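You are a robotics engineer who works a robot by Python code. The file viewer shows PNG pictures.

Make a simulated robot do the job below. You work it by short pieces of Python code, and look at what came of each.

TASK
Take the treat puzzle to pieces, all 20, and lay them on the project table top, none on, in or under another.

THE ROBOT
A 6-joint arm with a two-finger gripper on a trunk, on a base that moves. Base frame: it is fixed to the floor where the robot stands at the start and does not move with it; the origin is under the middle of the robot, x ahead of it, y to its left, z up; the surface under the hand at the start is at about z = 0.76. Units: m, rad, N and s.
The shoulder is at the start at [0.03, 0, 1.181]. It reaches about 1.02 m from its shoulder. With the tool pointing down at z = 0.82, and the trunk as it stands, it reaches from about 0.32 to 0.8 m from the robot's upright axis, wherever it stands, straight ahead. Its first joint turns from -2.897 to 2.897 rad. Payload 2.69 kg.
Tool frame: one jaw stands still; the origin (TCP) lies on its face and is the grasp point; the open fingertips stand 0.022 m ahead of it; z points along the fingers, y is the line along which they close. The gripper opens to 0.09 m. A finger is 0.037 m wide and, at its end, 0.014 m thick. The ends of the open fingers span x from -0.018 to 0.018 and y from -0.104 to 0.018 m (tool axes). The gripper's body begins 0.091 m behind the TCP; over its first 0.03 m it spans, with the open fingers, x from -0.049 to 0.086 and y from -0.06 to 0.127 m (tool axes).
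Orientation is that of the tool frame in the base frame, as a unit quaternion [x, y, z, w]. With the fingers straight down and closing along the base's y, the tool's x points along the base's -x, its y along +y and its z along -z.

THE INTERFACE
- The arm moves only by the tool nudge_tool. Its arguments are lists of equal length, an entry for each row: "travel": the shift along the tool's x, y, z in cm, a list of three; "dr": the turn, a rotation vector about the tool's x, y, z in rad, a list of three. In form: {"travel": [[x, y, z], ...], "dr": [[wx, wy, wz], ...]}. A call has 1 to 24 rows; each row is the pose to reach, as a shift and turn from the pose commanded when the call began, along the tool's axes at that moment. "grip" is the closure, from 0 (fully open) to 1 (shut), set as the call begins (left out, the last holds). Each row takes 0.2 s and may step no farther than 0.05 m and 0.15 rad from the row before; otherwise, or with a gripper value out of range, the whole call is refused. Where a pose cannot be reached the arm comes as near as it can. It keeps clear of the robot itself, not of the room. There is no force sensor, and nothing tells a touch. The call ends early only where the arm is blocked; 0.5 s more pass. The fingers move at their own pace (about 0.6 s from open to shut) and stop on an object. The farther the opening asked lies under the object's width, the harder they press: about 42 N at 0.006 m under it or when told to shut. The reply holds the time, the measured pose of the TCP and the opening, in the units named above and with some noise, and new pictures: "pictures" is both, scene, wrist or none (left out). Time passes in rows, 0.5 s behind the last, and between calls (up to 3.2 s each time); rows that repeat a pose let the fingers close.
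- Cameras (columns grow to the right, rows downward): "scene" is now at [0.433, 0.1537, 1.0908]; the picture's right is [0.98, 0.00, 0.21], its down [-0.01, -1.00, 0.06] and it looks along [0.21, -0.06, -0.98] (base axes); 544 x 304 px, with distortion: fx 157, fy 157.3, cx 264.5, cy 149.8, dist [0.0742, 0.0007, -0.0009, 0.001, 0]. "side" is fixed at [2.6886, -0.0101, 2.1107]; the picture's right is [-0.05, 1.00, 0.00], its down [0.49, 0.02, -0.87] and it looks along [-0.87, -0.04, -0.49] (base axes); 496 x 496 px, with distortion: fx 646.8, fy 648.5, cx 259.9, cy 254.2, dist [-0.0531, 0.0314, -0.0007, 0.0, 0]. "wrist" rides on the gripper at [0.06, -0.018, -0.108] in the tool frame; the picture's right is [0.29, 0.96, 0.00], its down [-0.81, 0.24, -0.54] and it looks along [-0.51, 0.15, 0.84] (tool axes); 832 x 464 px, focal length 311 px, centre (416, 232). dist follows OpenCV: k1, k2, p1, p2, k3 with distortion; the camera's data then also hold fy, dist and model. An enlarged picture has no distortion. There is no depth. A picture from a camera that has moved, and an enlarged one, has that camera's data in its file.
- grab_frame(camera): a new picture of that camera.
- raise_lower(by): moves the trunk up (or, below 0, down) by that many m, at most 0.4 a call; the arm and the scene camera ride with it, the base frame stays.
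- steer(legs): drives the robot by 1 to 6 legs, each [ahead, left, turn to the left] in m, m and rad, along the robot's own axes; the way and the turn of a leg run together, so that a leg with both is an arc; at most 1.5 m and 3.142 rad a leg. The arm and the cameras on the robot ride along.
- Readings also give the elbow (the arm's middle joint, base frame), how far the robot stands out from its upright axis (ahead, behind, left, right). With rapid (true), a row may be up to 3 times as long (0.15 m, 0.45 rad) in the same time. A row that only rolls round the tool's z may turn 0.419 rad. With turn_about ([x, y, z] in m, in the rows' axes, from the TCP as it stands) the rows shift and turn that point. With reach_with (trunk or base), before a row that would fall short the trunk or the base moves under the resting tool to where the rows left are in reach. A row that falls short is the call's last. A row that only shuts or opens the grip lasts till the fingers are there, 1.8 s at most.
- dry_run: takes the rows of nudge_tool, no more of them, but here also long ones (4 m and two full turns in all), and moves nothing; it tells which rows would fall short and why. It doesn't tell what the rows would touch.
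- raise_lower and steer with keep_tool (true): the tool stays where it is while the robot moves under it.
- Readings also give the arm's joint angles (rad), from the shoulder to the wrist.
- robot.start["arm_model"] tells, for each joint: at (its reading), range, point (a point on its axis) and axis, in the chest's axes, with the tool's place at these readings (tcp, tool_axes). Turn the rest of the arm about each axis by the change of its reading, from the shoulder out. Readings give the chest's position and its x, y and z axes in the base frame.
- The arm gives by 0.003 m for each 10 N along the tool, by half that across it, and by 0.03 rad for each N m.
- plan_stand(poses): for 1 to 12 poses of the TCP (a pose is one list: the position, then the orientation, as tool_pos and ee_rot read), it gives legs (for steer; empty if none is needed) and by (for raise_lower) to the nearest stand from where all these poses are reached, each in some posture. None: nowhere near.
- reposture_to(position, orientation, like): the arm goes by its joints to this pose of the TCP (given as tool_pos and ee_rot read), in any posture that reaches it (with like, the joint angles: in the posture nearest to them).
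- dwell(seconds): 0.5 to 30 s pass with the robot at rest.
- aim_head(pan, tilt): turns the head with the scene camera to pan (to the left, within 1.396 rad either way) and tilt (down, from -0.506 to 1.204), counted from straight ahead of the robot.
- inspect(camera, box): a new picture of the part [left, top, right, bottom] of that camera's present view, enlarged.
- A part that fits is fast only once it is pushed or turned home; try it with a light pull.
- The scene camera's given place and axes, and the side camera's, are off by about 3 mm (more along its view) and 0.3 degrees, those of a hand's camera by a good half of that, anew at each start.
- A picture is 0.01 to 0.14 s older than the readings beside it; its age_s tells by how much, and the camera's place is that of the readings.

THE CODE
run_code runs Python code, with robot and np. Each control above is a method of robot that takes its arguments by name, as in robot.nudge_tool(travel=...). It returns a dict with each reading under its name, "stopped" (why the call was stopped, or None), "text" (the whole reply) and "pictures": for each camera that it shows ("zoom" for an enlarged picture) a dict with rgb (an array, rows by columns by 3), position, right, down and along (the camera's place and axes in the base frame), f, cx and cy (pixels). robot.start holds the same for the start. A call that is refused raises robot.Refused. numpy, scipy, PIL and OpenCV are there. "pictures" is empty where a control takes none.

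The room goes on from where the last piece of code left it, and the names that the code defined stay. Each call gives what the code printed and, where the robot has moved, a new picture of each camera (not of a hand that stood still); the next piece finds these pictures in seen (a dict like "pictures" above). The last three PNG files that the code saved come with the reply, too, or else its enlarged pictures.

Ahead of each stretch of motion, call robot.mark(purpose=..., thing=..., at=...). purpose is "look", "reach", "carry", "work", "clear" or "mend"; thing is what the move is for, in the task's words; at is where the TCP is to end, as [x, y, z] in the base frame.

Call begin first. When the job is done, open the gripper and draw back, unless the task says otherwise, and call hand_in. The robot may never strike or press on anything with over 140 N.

Request:
begin()

```text
The code runs in /workdir/runs/start0.
time_s: 0.0
tool_pos: [0.4143, 0.0442, 1.0177]
ee_rot: [0.0, 1.0, 0.0, -0.001]
grip_width: 0.0901
joint angles: [-0.115, 0.298, 0.0, 2.304, 0.0, 0.539, 0.115]
elbow: [0.1858, 0.0198, 1.5589]
trunk travel left (down, up): [-0.25, 0.29]
robot x, y, heading: [-0.0006, 0.0016, -0.002]
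stands out: [0.475, 0.27, 0.27, 0.27]
chest position: [0.0023, 0.0002, 1.1798]
chest axes: [[1.0, 0.0, -0.0023], [0.0, 1.0, -0.0002], [0.0023, 0.0002, 1.0]]
head pan, tilt: [-0.216, 0.061]
at 0 s; pictures: scene, wrist, side
```

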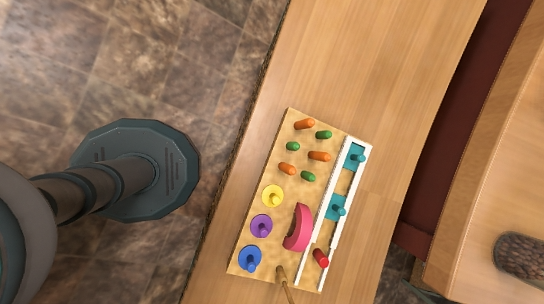

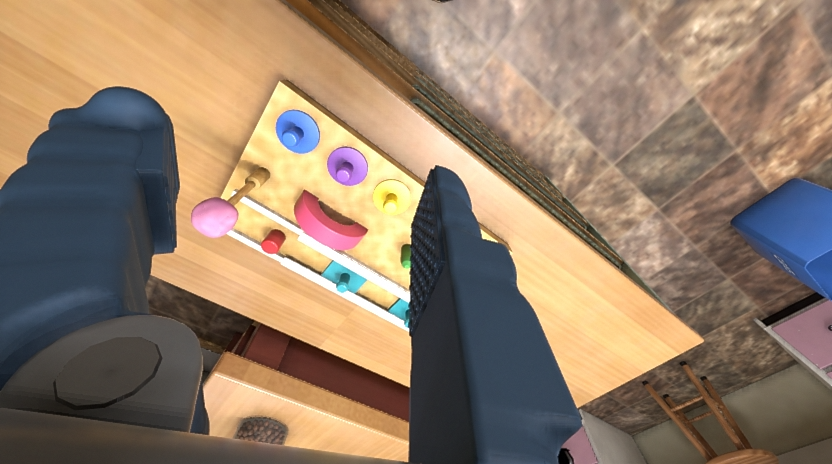

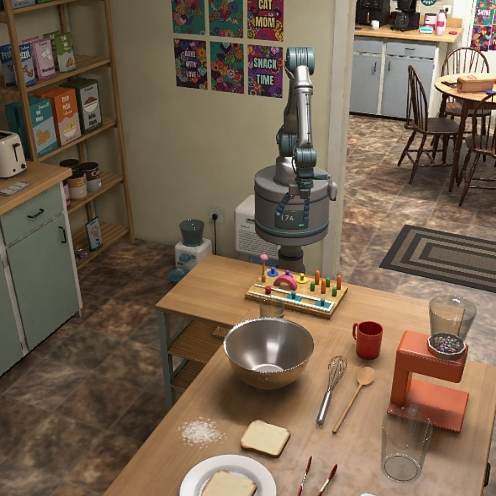

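```python
print(robot.start.keys())
for k,v in robot.start.items():
    if k!='pictures': print(k, v)
for c,p in robot.start['pictures'].items():
    print(c, {k:(v if k!='rgb' else v.shape) for k,v in p.items()})
r=robot.inspect(camera='scene', box=[210,95,390,304])
print({k:(v if k!='rgb' else v.shape) for k,v in r['pictures']['zoom'].items()})
r=robot.inspect(camera='side', box=[240,240,360,330])
r=robot.inspect(camera='wrist', box=[180,70,440,330])
```

```text
dict_keys(['stopped', 'text', 'time_s', 'tool_pos', 'ee_rot', 'grip_width', 'joint angles', 'elbow', 'trunk travel left (down, up)', 'robot x, y, heading', 'stands out', 'chest position', 'chest axes', 'head pan, tilt', 'pictures', 'arm_model'])
stopped None
text time_s: 0.0
tool_pos: [0.4143, 0.0442, 1.0177]
ee_rot: [0.0, 1.0, 0.0, -0.001]
grip_width: 0.0901
joint angles: [-0.115, 0.298, 0.0, 2.304, 0.0, 0.539, 0.115]
elbow: [0.1858, 0.0198, 1.5589]
trunk travel left (down, up): [-0.25, 0.29]
robot x, y, heading: [-0.0006, 0.0016, -0.002]
stands out: [0.475, 0.27, 0.27, 0.27]
chest position: [0.0023, 0.0002, 1.1798]
chest axes: [[1.0, 0.0, -0.0023], [0.0, 1.0, -0.0002], [0.0023, 0.0002, 1.0]]
head pan, tilt: [-0.216, 0.061]
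time_s 0.0
tool_pos [0.4143, 0.0442, 1.0177]
ee_rot [0.0, 1.0, 0.0, -0.001]
grip_width 0.0901
joint angles [-0.115, 0.298, 0.0, 2.304, 0.0, 0.539, 0.115]
elbow [0.1858, 0.0198, 1.5589]
trunk travel left (down, up) [-0.25, 0.29]
robot x, y, heading [-0.0006, 0.0016, -0.002]
stands out [0.475, 0.27, 0.27, 0.27]
chest position [0.0023, 0.0002, 1.1798]
chest axes [[1.0, 0.0, -0.0023], [0.0, 1.0, -0.0002], [0.0023, 0.0002, 1.0]]
head pan, tilt [-0.216, 0.061]
arm_model {'at': [-0.11484, 0.2981, 0.0, 2.30349, -0.00035, 0.53861, 0.11502], 'range': [[-2.86234, 2.86234], [-1.46608, 2.05949], [0.0, 0.0], [0.03491, 2.56563], [-2.86234, 2.86234], [-2.00713, 2.00713], [-3.00197, 3.00197]], 'point': [[0.0277, -0.0002, -0.1724], [0.0273, -0.0002, 0.0007], [0.0625, 0.0038, 0.1171], [0.1823, 0.0177, 0.3772], [0.2774, 0.0286, 0.295], [0.4079, 0.0437, 0.0769], [0.4082, 0.0437, 0.0069]], 'axis': [[0.0023, 0.0002, -1.0], [-0.1146, 0.9934, -0.0001], [0.0, 0.0, 0.0], [-0.1146, 0.9934, -0.0001], [0.5126, 0.0591, -0.8566], [-0.115, 0.9934, -0.0003], [0.0036, 0.0002, -1.0]], 'slides': [False, False, False, False, False, False, False], 'tcp': [0.4088, 0.0437, -0.1611], 'tool_axes': [[-1.0, -0.0002, -0.0036], [-0.0002, 1.0, 0.0002], [0.0036, 0.0002, -1.0]]}
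scene {'position': array([0.433 , 0.1537, 1.0908]), 'right': array([9.77e-01, 2.00e-04, 2.13e-01]), 'down': array([-0.0127, -0.9982,  0.0592]), 'along': array([ 0.2126, -0.0605, -0.9753]), 'f': 157.0, 'cx': 264.5, 'cy': 149.8, 'fy': 157.3, 'dist': array([ 0.0742,  0.0007, -0.0009,  0.001 ,  0.    ]), 'model': 'radial', 'age_s': 0.029, 'rgb': (304, 544, 3)}
wrist {'position': array([0.3539, 0.0264, 1.1249]), 'right': array([-2.894e-01,  9.573e-01,  6.000e-04]), 'down': array([0.8083, 0.2441, 0.5358]), 'along': array([ 0.5127,  0.1556, -0.8444]), 'f': 310.9, 'cx': 416.0, 'cy': 232.0, 'age_s': 0.038, 'rgb': (464, 832, 3)}
side {'position': array([ 2.6886, -0.0101,  2.1107]), 'right': array([-0.0511,  0.9987,  0.    ]), 'down': array([ 0.487 ,  0.0249, -0.873 ]), 'along': array([-0.8719, -0.0446, -0.4876]), 'f': 646.8, 'cx': 259.9, 'cy': 254.2, 'fy': 648.5, 'dist': array([-0.0531,  0.0314, -0.0007,  0.    ,  0.    ]), 'model': 'radial', 'age_s': 0.03, 'rgb': (496, 496, 3)}
{'position': array([0.433 , 0.1537, 1.0908]), 'right': array([9.77e-01, 2.00e-04, 2.13e-01]), 'down': array([-0.0127, -0.9982,  0.0592]), 'along': array([ 0.2126, -0.0605, -0.9753]), 'f': 243.0, 'cx': 221.2, 'cy': 83.3, 'age_s': 0.029, 'rgb': (307, 544, 3)}
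at 0 s; pictures: 002_zoom.png, 003_zoom.png, 004_zoom.png
```

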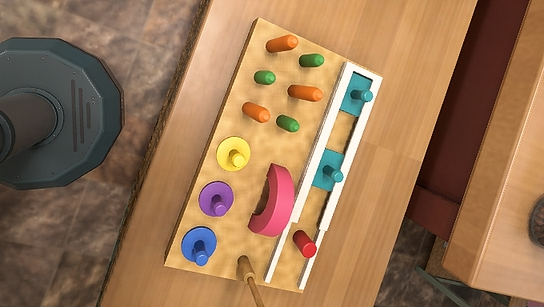

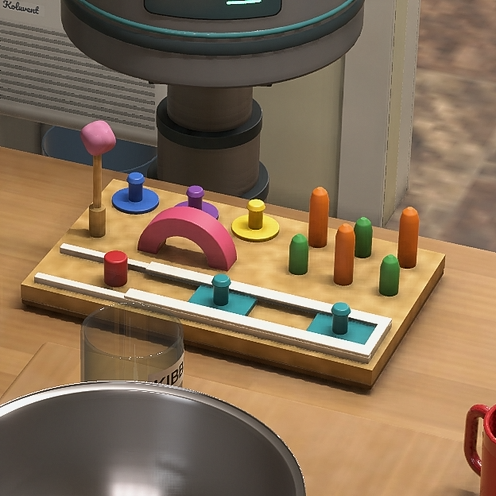

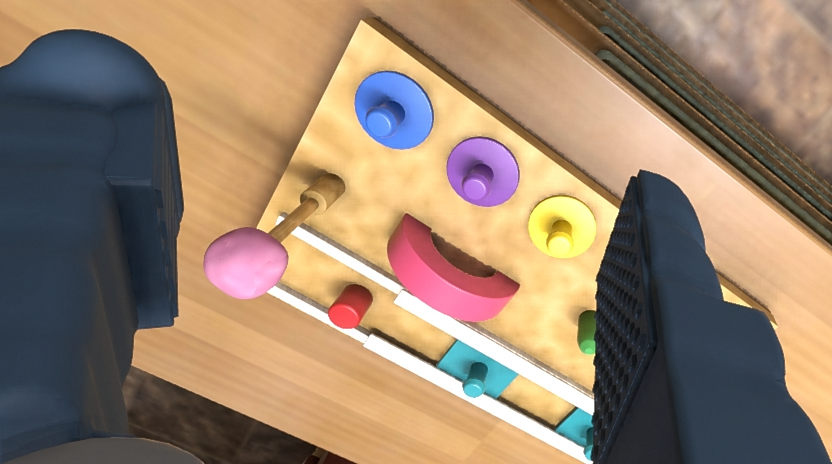

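```python
from PIL import Image
import cv2
def save(p,name,scale=1):
    im=Image.fromarray(p['rgb'] if isinstance(p,dict) else p)
    if scale!=1: im=im.resize((int(im.width*scale),int(im.height*scale)),Image.LANCZOS)
    im.save(name)
def zoom(cam,box,name=None,scale=1):
    p=robot.inspect(camera=cam, box=list(box))['pictures']['zoom']
    if name: save(p,name,scale)
    return p
zA=zoom('scene',[270,110,380,180],'a.png',2)
zB=zoom('scene',[240,170,350,240],'b.png',2)
zC=zoom('scene',[220,230,330,300],'c.png',2)
```

```text
at 0 s; pictures: a.png, b.png, c.png
```

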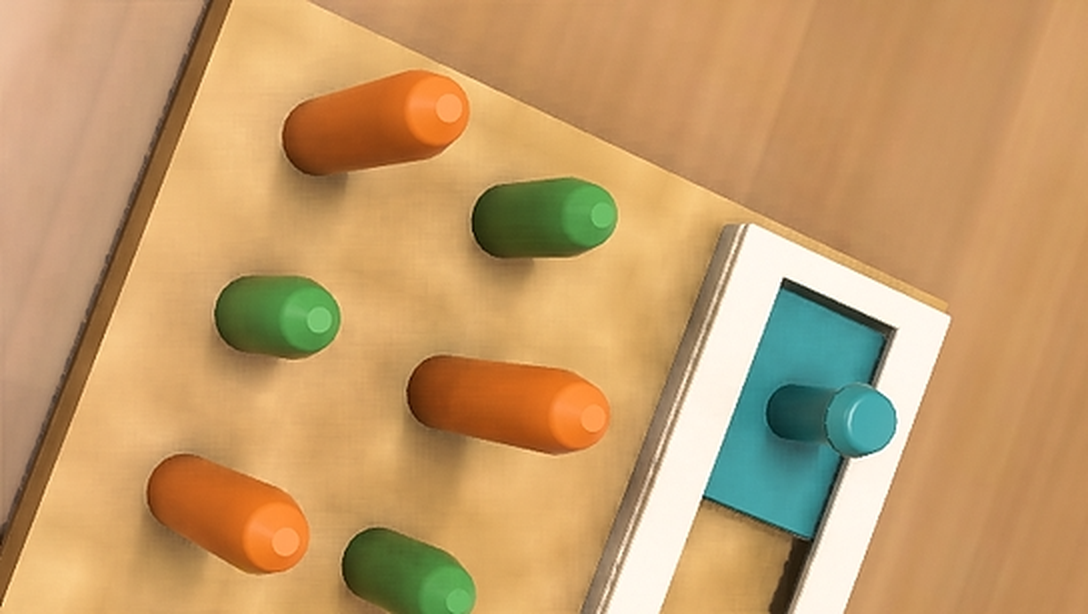

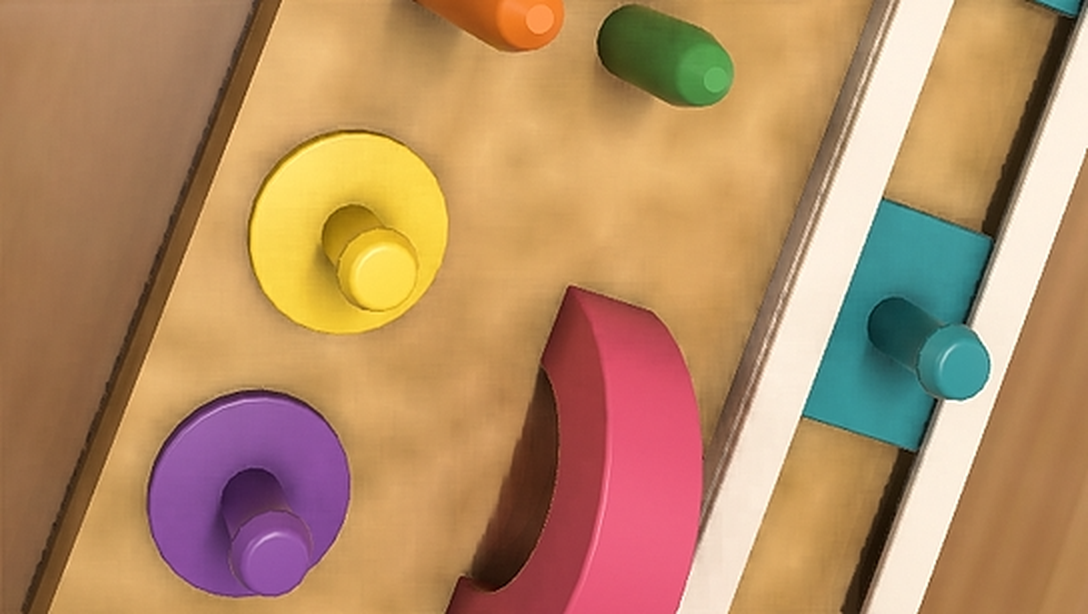

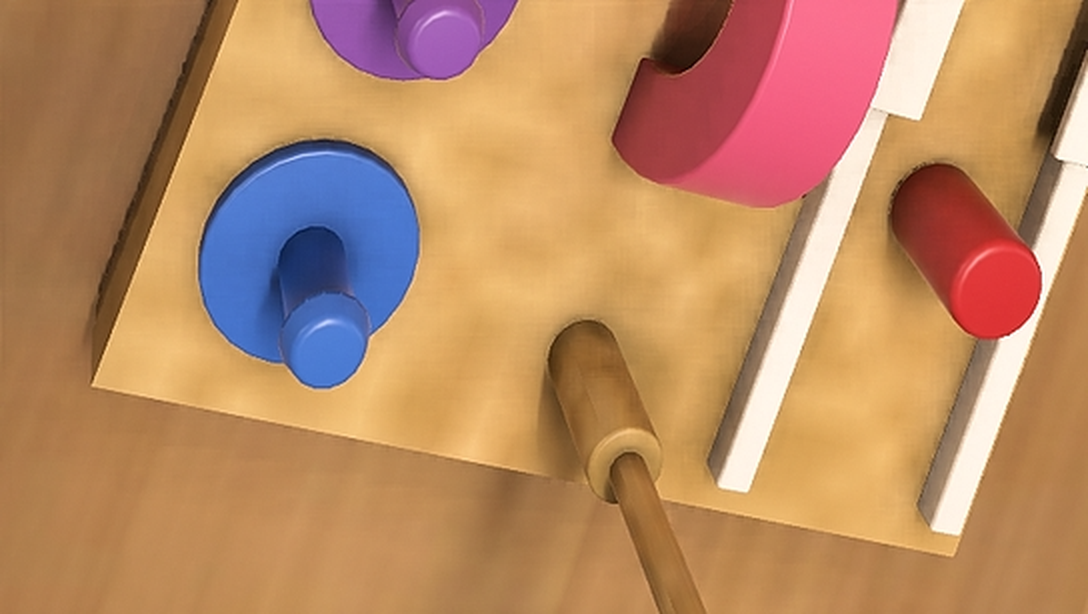

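```python
sA=zoom('side',[240,245,310,315],'a.png',2)
sB=zoom('side',[285,255,355,325],'b.png',2)
sC=zoom('side',[140,180,440,480],'c.png',2)
```

```text
at 0 s; pictures: a.png, b.png, c.png
```

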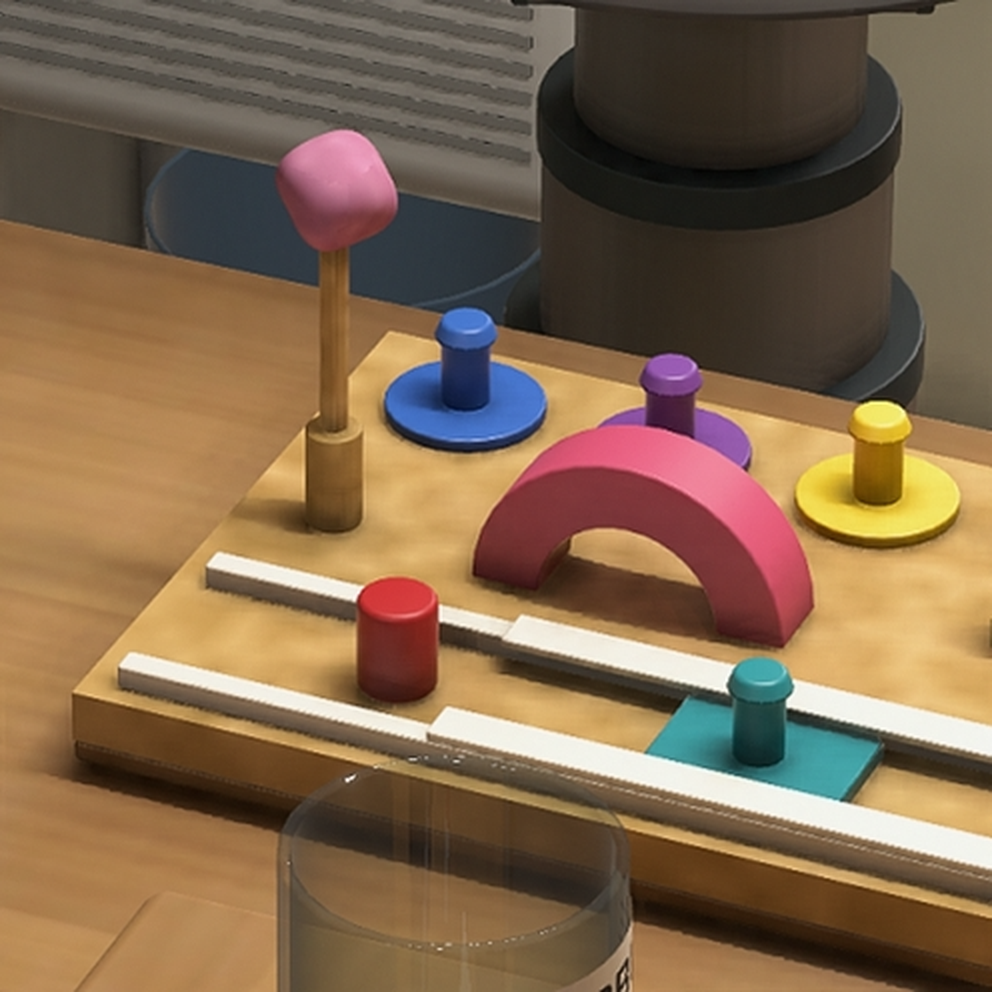

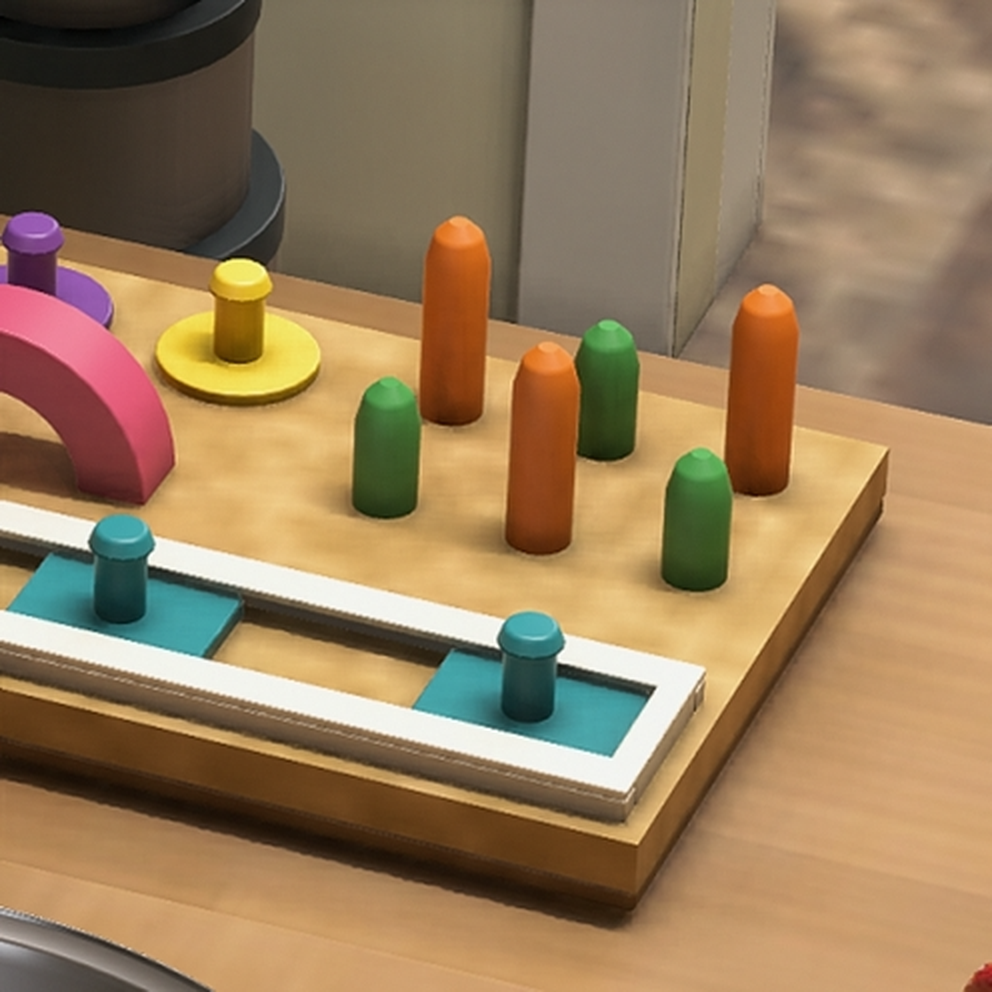

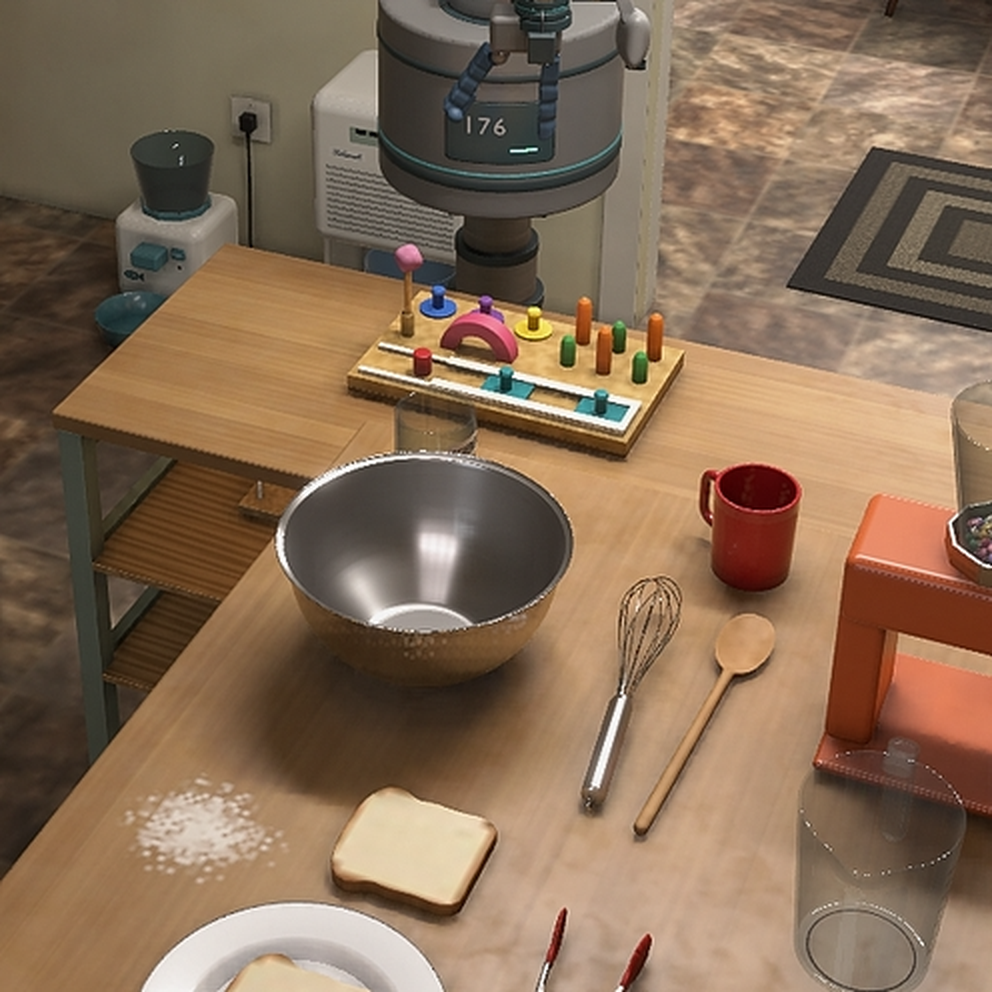

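```python
from scipy.spatial.transform import Rotation as Rot
np.set_printoptions(precision=4,suppress=True,linewidth=160)
def ray(p,u,v):
    fx=p['f']; fy=p.get('fy',fx)
    if 'dist' in p and p['dist'] is not None:
        K=np.array([[fx,0,p['cx']],[0,fy,p['cy']],[0,0,1.]])
        x,y=cv2.undistortPoints(np.array([[[u,v]]],float),K,np.array(p['dist'],float))[0,0]
    else:
        x=(u-p['cx'])/fx; y=(v-p['cy'])/fy
    d=x*np.array(p['right'])+y*np.array(p['down'])+np.array(p['along'])
    return np.array(p['position']),d/np.linalg.norm(d)
def onz(p,u,v,z):
    o,d=ray(p,u,v); return o+d*(z-o[2])/d[2]
def proj(p,X):
    X=np.atleast_2d(np.array(X,float))-np.array(p['position'])
    x=X@p['right']; y=X@p['down']; z=X@p['along']
    x=x/z;y=y/z
    if 'dist' in p and p['dist'] is not None:
        k1,k2,p1,p2,k3=p['dist']; r2=x*x+y*y; g=1+k1*r2+k2*r2**2+k3*r2**3
        x,y=x*g+2*p1*x*y+p2*(r2+2*x*x), y*g+p1*(r2+2*y*y)+2*p2*x*y
    return np.squeeze(np.c_[p['f']*x+p['cx'],p.get('fy',p['f'])*y+p['cy']])
def tri(obs):
    A=np.zeros((3,3));b=np.zeros(3);R=[]
    for p,u,v in obs:
        o,d=ray(p,u,v);M=np.eye(3)-np.outer(d,d);A+=M;b+=M@o;R.append((o,M))
    X=np.linalg.solve(A,b)
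    return X,np.array([np.linalg.norm(M@(X-o)) for o,M in R])
S0=robot.start['pictures']
print(proj(S0['side'],S0['scene']['position']))
zoom('side',[245,130,365,250],'a.png',2)
zoom('side',[130,230,496,496],'b.png',2)
zoom('side',[265,160,335,230],'c.png',2)
```

```text
[333.2488 200.3826]
at 0 s; pictures: a.png, b.png, c.png
```

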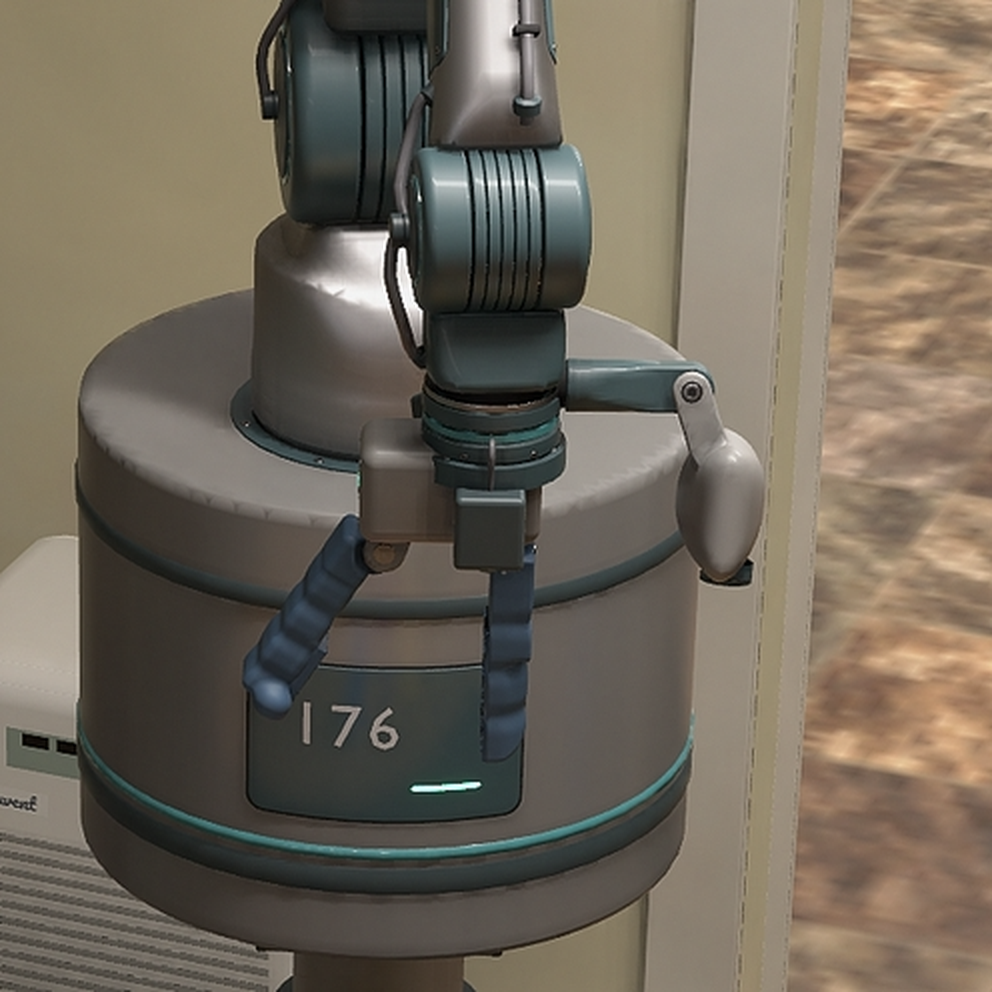

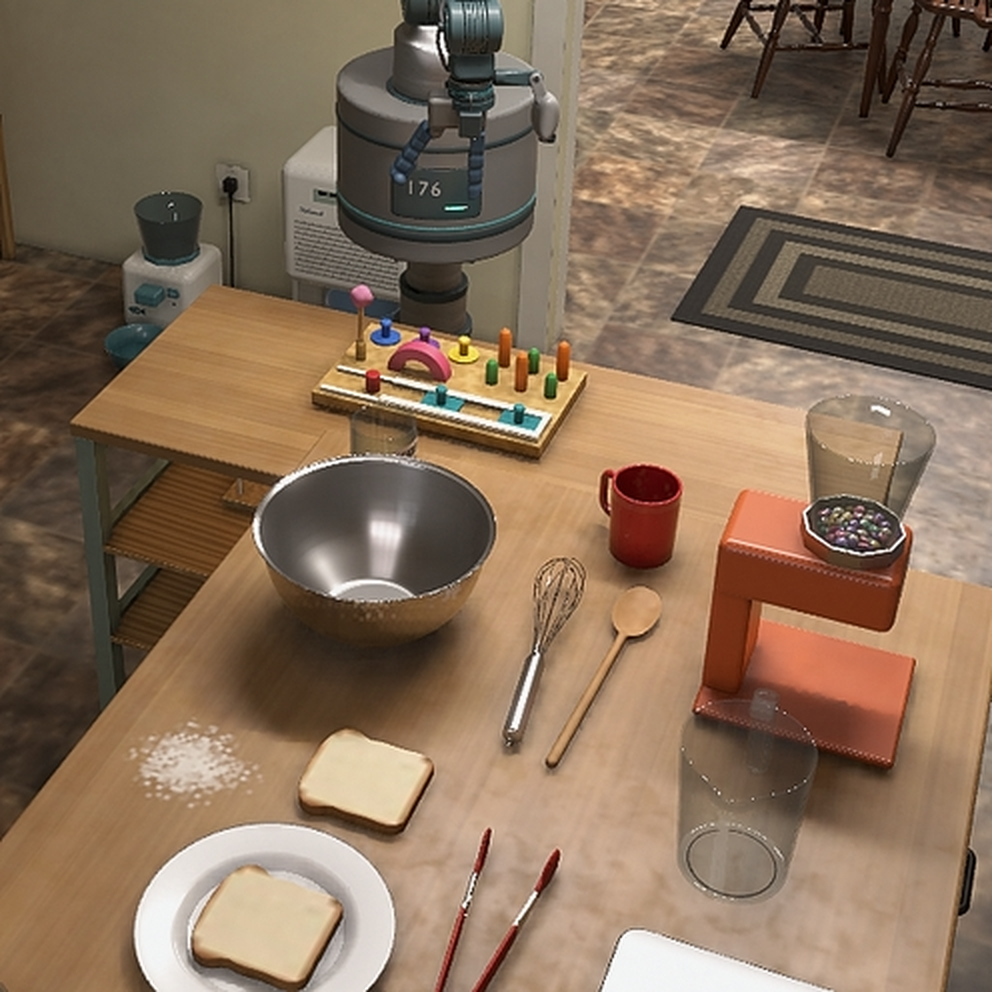

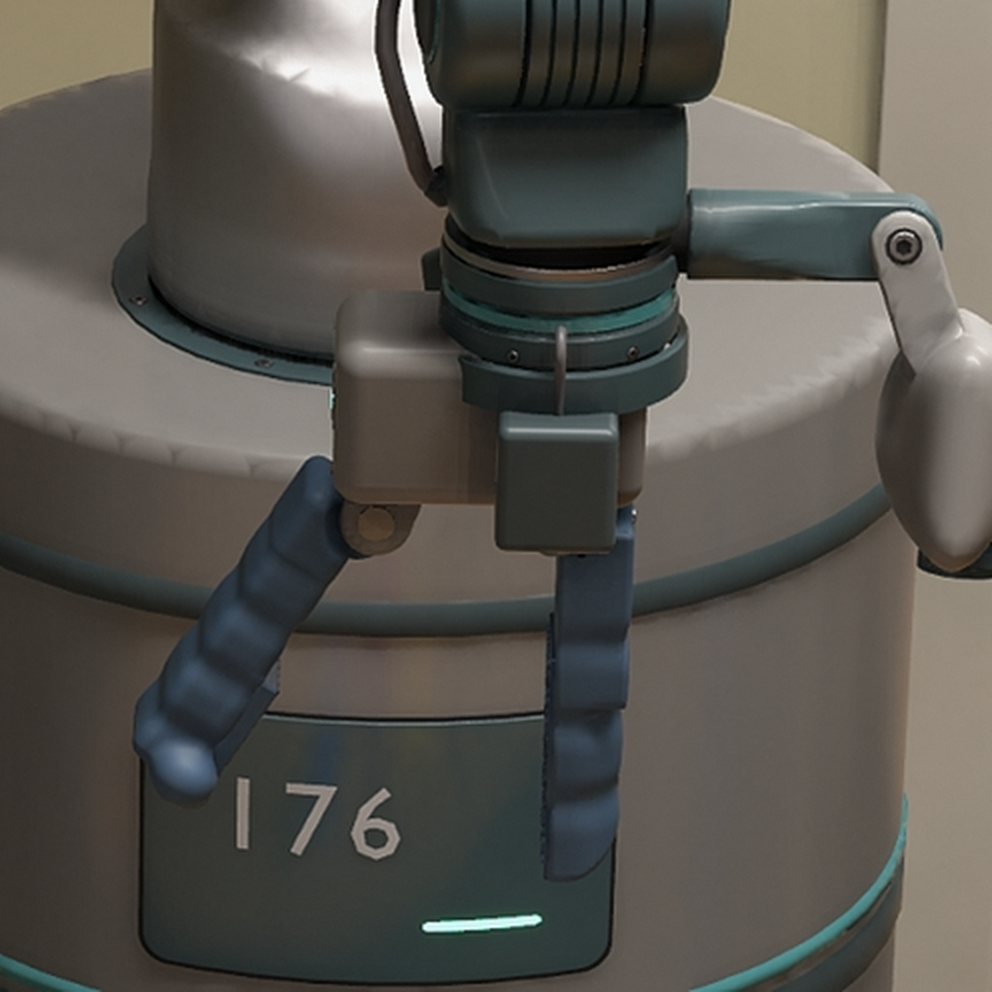

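```python
def T2(*obs): return tri([(p,u/2,v/2) for p,u,v in obs])
pts={
'O1':[(zA,449,107),(sB,768,289)],'O2':[(zA,592,418),(sB,547,346)],'O3':[(zA,284,541),(sB,459,220)],
'G1':[(zA,602,215),(sB,699,452)],'G2':[(zA,318,319),(sB,607,323)],'G3':[(zB,715,79),(sB,388,380)],
'S2':[(zA,864,420),(sB,531,626)],'S1':[(zB,957,363),(sB,122,529)],
'Y':[(zB,382,275),(sB,241,271)],'P':[(zB,273,560),(sA,671,366)],'B':[(zC,324,348),(sA,466,321)],
'R':[(zC,996,291),(sA,398,597)],
'sock':[(zC,625,465),(sA,335,428)],
'c_near_right':[(zC,92,385),(sA,388,332)],
'c_far_right':[(zC,955,556),(sA,73,693)],
'c_far_left':[(zA,947,303),(sB,638,846)],
'rail_corner':[(zA,951,317),(sB,628,793)],
'rail_corner2':[(zA,748,224),(sB,703,666)],
'rail_in1':[(zA,783,279),(sB,657,686)],
'rail_in2':[(zA,898,329),(sB,612,756)],
'arch1':[(zB,569,287),(sA,814,606)],
}
P={}
for k,o in pts.items():
    P[k],e=T2(*o); print(k,P[k],e*1000)
```

```text
O1 [0.5704 0.184  0.843 ] [0.2197 0.2197]
O2 [0.6032 0.1232 0.8431] [0.2762 0.2762]
O3 [0.5375 0.1012 0.8427] [0.6547 0.6547]
G1 [0.6194 0.1643 0.8213] [0.1933 0.1933]
G2 [0.5537 0.1424 0.8208] [0.0464 0.0464]
G3 [0.5867 0.0818 0.8212] [0.6555 0.6555]
S2 [0.6953 0.1173 0.8142] [0.1806 0.1806]
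S1 [0.6532 0.0107 0.8141] [0.893 0.893]
Y [0.5161 0.0425 0.8123] [1.2954 1.2954]
P [ 0.493  -0.0156  0.8123] [1.838 1.838]
B [ 0.4698 -0.0737  0.8122] [2.3707 2.3707]
R [ 0.615  -0.0871  0.8112] [2.3584 2.3584]
sock [ 0.5308 -0.1079  0.8131] [2.7547 2.7547]
c_near_right [ 0.4255 -0.0975  0.7823] [2.7721 2.7721]
c_far_right [ 0.6234 -0.174   0.784 ] [2.9629 2.9629]
c_far_left [0.7491 0.144  0.7834] [0.3692 0.3692]
rail_corner [0.7401 0.141  0.7935] [0.6597 0.6597]
rail_corner2 [0.6795 0.1638 0.793 ] [0.0166 0.0166]
rail_in1 [0.6899 0.1508 0.7932] [0.5749 0.5749]
rail_in2 [0.7239 0.1378 0.7938] [0.4064 0.4064]
arch1 [0.5711 0.0247 0.7835] [1.9059 1.9059]
at 0 s; pictures: none, as the robot has not moved
```

```python
wA=zoom('wrist',[240,75,420,225],'a.png',1.3)
wB=zoom('wrist',[180,160,340,280],'b.png',1.3)
wC=zoom('wrist',[280,180,440,320],'c.png',1.3)
print(wA['rgb'].shape, wA['f'],wA['cx'],wA['cy'])
```

```text
(464, 832, 3) 961.8 682.0 485.7
at 0 s; pictures: a.png, b.png, c.png
```

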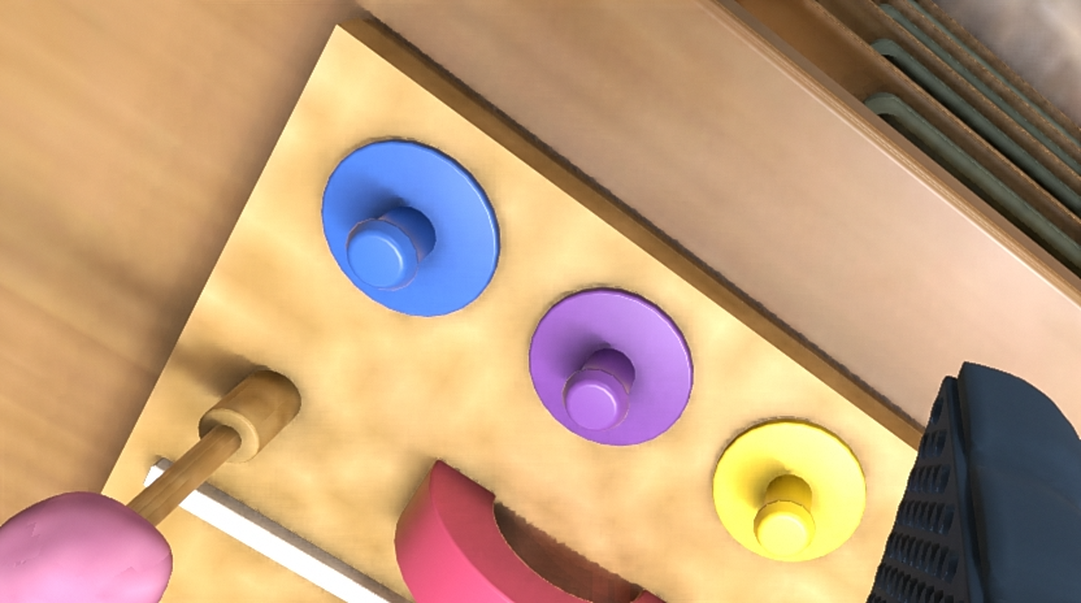

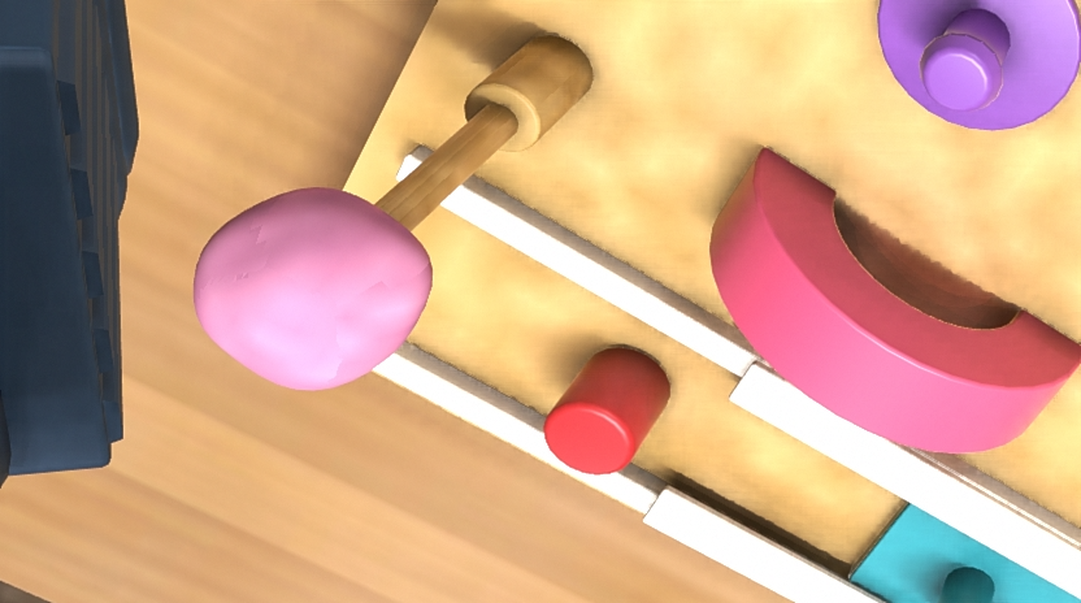

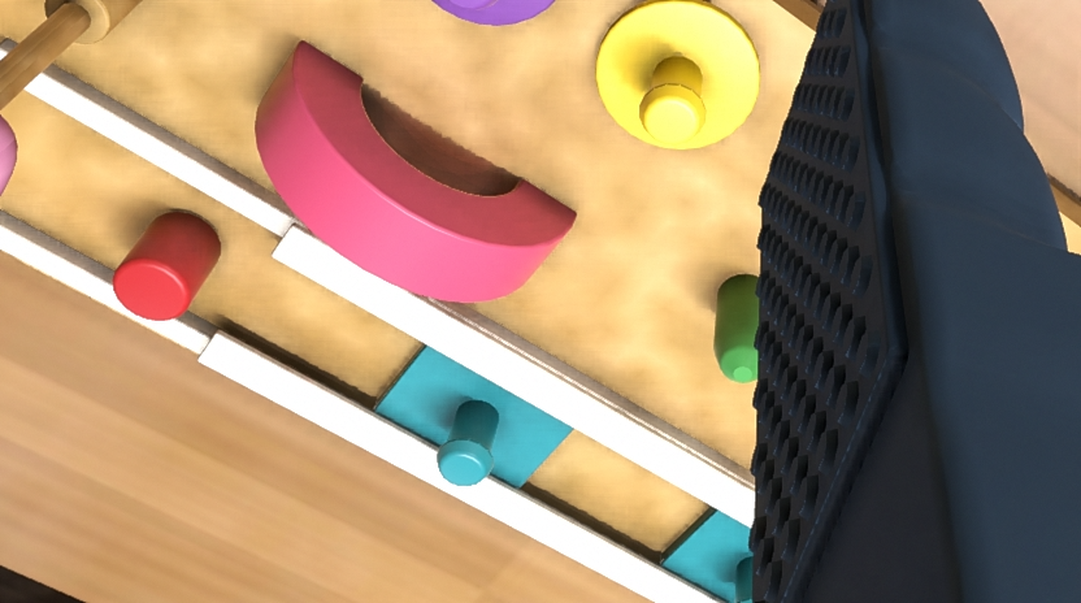

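```python
from scipy.optimize import least_squares
CORR={'scene':np.zeros(6),'wrist':np.zeros(6),'side':np.zeros(6)}
def fix(p,cam,c=None):
    c=CORR[cam] if c is None else c
    R=np.c_[p['right'],p['down'],p['along']]
    U,_,Vt=np.linalg.svd(R);R=U@Vt
    R2=R@Rot.from_rotvec(c[:3]).as_matrix()
    q=dict(p);q['position']=np.array(p['position'])+R@c[3:];q['right'],q['down'],q['along']=R2.T
    return q
OBS=[]
def add(name,cam,p,u,v,s=1): OBS.append((name,cam,p,u/s,v/s))
for k,o in pts.items():
    add(k,'scene',*o[0],2); add(k,'side',*o[1],2)
for k,p,u,v in [('B',wA,380,257),('P',wA,594,402),('Y',wA,783,531),('c_near_right',wA,337,25),('sock',wB,503,117),('R',wB,589,437),('S1',wC,464,465),('G3',wC,743,374),('arch1',wC,577,213),
   ('arch2',wC,303,41),('lipA',wC,273,255),('lipB',wC,198,361)]:
    add(k,'wrist',p,u,v,1.3)
add('arch2','scene',zC,612,141,2)
add('lipA','scene',zC,920,120,2); add('lipB','scene',zC,1055,158,2)
add('lipB','side',sA,429,724,2)
def bundle(obs,prior=None,verbose=True):
    names=sorted({o[0] for o in obs}); names=[n for n in names if sum(o[0]==n for o in obs)>1]
    obs=[o for o in obs if o[0] in names]
    X0=np.array([tri([(fix(p,c),u,v) for n,c,p,u,v in obs if n==k])[0] for k in names])
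    cams=['scene','wrist','side']
    sig={'scene':np.r_[[.004]*3,.002,.002,.004],'wrist':np.r_[[.0025]*3,.0012,.0012,.002],'side':np.r_[[.004]*3,.002,.002,.004]}
    def f(x):
        C={c:x[6*i:6*i+6] for i,c in enumerate(cams)}; X=x[18:].reshape(-1,3); r=[]
        for n,c,p,u,v in obs:
            q=fix(p,c,C[c]); Xi=X[names.index(n)]
            d=np.linalg.norm(Xi-q['position'])
            r+=list((proj(q,Xi)-[u,v])/q['f']*d/(0.0005 if c=='side' else 0.0003))
        for c in cams: r+=list(C[c]/sig[c])
        if prior: r+=list(prior(dict(zip(names,X))))
        return np.array(r)
    s=least_squares(f,np.r_[np.concatenate([CORR[c] for c in cams]),X0.ravel()],loss='soft_l1',x_scale=0.001)
    for i,c in enumerate(cams): CORR[c]=s.x[6*i:6*i+6]
    out=dict(zip(names,s.x[18:].reshape(-1,3)))
    if verbose:
        r=f(s.x)[:2*len(obs)].reshape(-1,2)
        for c in cams: print(c,np.degrees(CORR[c][:3]),CORR[c][3:]*1000)
        for n in names: print(n,out[n],[(o[1][:2],round(float(np.linalg.norm(r[i])),1)) for i,o in enumerate(obs) if o[0]==n])
    return out
def prior(X):
    r=[]
    for grp in [['O1','O2','O3'],['G1','G2','G3'],['Y','P','B'],['S1','S2'],['c_near_right','c_far_right','c_far_left','arch1','arch2']]:
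        z=np.array([X[g][2] for g in grp]); r+=list((z-z.mean())/0.0003)
    return r
P=bundle(OBS,prior)
```

```text
scene [0.3022 0.2575 0.006 ] [ 1.7218 -0.7752  3.1529]
wrist [ 0.0826 -0.0551 -0.0064] [-0.2038 -0.3733 -1.4305]
side [0.068  0.0542 0.1332] [ 0.2844 -0.0086  0.7557]
B [ 0.4723 -0.0689  0.8153] [('sc', 0.4), ('si', 0.8), ('wr', 0.4)]
G1 [0.6196 0.1664 0.8242] [('sc', 0.3), ('si', 0.6)]
G2 [0.5547 0.1447 0.8242] [('sc', 0.1), ('si', 0.2)]
G3 [0.5873 0.0848 0.8243] [('sc', 0.4), ('si', 0.4), ('wr', 0.8)]
O1 [0.5711 0.1857 0.8459] [('sc', 0.2), ('si', 0.4)]
O2 [0.6033 0.1255 0.8459] [('sc', 0.0), ('si', 0.1)]
O3 [0.5385 0.1038 0.846 ] [('sc', 0.3), ('si', 0.5)]
P [ 0.495  -0.0118  0.8154] [('sc', 0.4), ('si', 0.4), ('wr', 0.5)]
R [ 0.6154 -0.083   0.8134] [('sc', 1.0), ('si', 0.4), ('wr', 1.4)]
S1 [0.6531 0.0141 0.8164] [('sc', 1.7), ('si', 1.0), ('wr', 0.8)]
S2 [0.695  0.1199 0.8166] [('sc', 0.4), ('si', 1.0)]
Y [0.5177 0.0455 0.8154] [('sc', 0.7), ('si', 1.2), ('wr', 1.0)]
arch1 [0.5723 0.028  0.7864] [('sc', 2.2), ('si', 1.3), ('wr', 0.7)]
arch2 [ 0.5393 -0.0563  0.7864] [('wr', 1.5), ('sc', 1.9)]
c_far_left [0.7487 0.1463 0.7861] [('sc', 0.2), ('si', 0.6)]
c_far_right [ 0.6242 -0.1696  0.7861] [('sc', 0.1), ('si', 0.5)]
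c_near_right [ 0.4288 -0.0926  0.7859] [('sc', 0.6), ('si', 0.7), ('wr', 0.4)]
lipA [ 0.6064 -0.0547  0.7971] [('wr', 1.5), ('sc', 1.1)]
lipB [ 0.6446 -0.0733  0.7917] [('wr', 35.8), ('sc', 2.9), ('si', 0.8)]
rail_corner [0.7398 0.1431 0.7959] [('sc', 0.3), ('si', 0.8)]
rail_corner2 [0.6796 0.1659 0.7958] [('sc', 0.3), ('si', 0.6)]
rail_in1 [0.6899 0.1527 0.7959] [('sc', 0.4), ('si', 0.9)]
rail_in2 [0.7236 0.1401 0.7963] [('sc', 0.0), ('si', 0.0)]
sock [ 0.5323 -0.1036  0.8156] [('sc', 0.2), ('si', 0.5), ('wr', 0.1)]
at 0 s; pictures: none, as the robot has not moved
```

```python
OBS=[o for o in OBS if not (o[0]=='lipB' and o[1]=='wrist')]
P=bundle(OBS,prior,False)
e1=P['c_far_left']-P['c_far_right'];e1[2]=0;L1=np.linalg.norm(e1);e1/=L1
e2=P['c_far_right']-P['c_near_right'];e2[2]=0;L2=np.linalg.norm(e2);e2/=L2
print(L1,L2,np.degrees(np.arctan2(e1[1],e1[0])),np.degrees(np.arctan2(e2[1],e2[0])))
TH=(np.arctan2(e1[1],e1[0])-np.pi/2+np.arctan2(e2[1],e2[0]))/2
BC=(P['c_near_right']+P['c_far_left'])/2; BC[2]=0
def setframe(th,bc):
    global TH,BC,RB
    TH=th;BC=bc;RB=Rot.from_euler('z',TH).as_matrix()
setframe(TH,BC)
def toB(X): return RB.T@(np.array(X)-BC)
def frB(b): return RB@np.array(b,float)+BC
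for k in P: print(k,toB(P[k])*1000)
def ortho(p,cam,z,a0,a1,b0,b1,res=0.001,grid=0.05):
    # picture: right = -b (board), up = +a
    q=fix(p,cam)
    bb,aa=np.meshgrid(np.arange(b1,b0,-res),np.arange(a1,a0,-res))
    X=np.c_[aa.ravel(),bb.ravel(),np.full(aa.size,z)]@RB.T+BC
    uv=proj(q,X)-0.5; uv[(X-q['position'])@q['along']<0.01]=-10
    uv=uv.astype(np.float32).reshape(*aa.shape,2)
    im=cv2.remap(p['rgb'],uv[...,0],uv[...,1],cv2.INTER_CUBIC)
    if grid:
        for a in np.arange(np.ceil(a0/grid)*grid,a1,grid):
            y=int(round((a1-a)/res)); ov=im.copy(); cv2.line(ov,(0,y),(im.shape[1],y),(0,0,0),1); im=cv2.addWeighted(ov,.3,im,.7,0); cv2.putText(im,'%d'%round(a*1000),(2,y-2),0,.35,(255,255,255))
        for b in np.arange(np.ceil(b0/grid)*grid,b1,grid):
            x=int(round((b1-b)/res)); ov=im.copy(); cv2.line(ov,(x,0),(x,im.shape[0]),(0,0,0),1); im=cv2.addWeighted(ov,.3,im,.7,0); cv2.putText(im,'%d'%round(b*1000),(x+2,10),0,.35,(255,255,255))
    return im
sD=zoom('side',[150,230,480,400])
save(ortho(S0['scene'],'scene',0.76,-0.3,0.5,-0.75,0.85,0.0012,0.1),'a.png')
save(ortho(S0['wrist'],'wrist',0.76,-0.3,0.5,-0.75,0.85,0.0012,0.1),'b.png')
save(ortho(sD,'side',0.76,-0.3,0.5,-0.75,0.85,0.0012,0.1),'c.png')
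print(BC,np.degrees(TH),toB([0,0,0]))
```

```text
0.33950455421038206 0.20989902635517108 68.47738155615765 -21.46999081125571
B [ -73.1727 -131.824   815.2096]
G1 [-22.268  141.3421 824.2157]
G2 [-74.7129  97.327  824.2306]
G3 [-22.4832  53.484  824.2957]
O1 [-74.4118 141.5325 845.9742]
O2 [-22.4819  97.2928 845.9521]
O3 [-74.7707  53.3522 845.9885]
P [-73.0429 -70.2512 815.2658]
R [ 65.1546 -92.4162 813.1746]
S1 [ 64.686   11.7437 816.3822]
S2 [ 64.7564 125.5752 816.5078]
Y [-72.8118  -8.5725 815.2926]
arch1 [-15.6022  -4.8822 786.3166]
arch2 [-15.4135 -95.5486 786.2266]
c_far_left [105.0275 169.8005 785.9125]
c_far_right [ 104.8715 -169.7041  785.9151]
c_near_right [-105.0275 -169.8005  785.7806]
lipA [ 46.7152 -69.508  796.5257]
lipB [ 88.1694 -72.2771 791.2977]
rail_corner [ 97.9158 163.58   795.8092]
rail_corner2 [ 33.5963 162.831  795.7112]
rail_in1 [ 47.9751 154.316  795.8334]
rail_in2 [ 83.9373 154.8799 796.1735]
sock [  -4.5324 -142.0769  815.3795]
[0.5889 0.0265 0.    ] -21.496304627549026 [-0.5383 -0.2404  0.    ]
at 0 s; pictures: a.png, b.png, c.png
```

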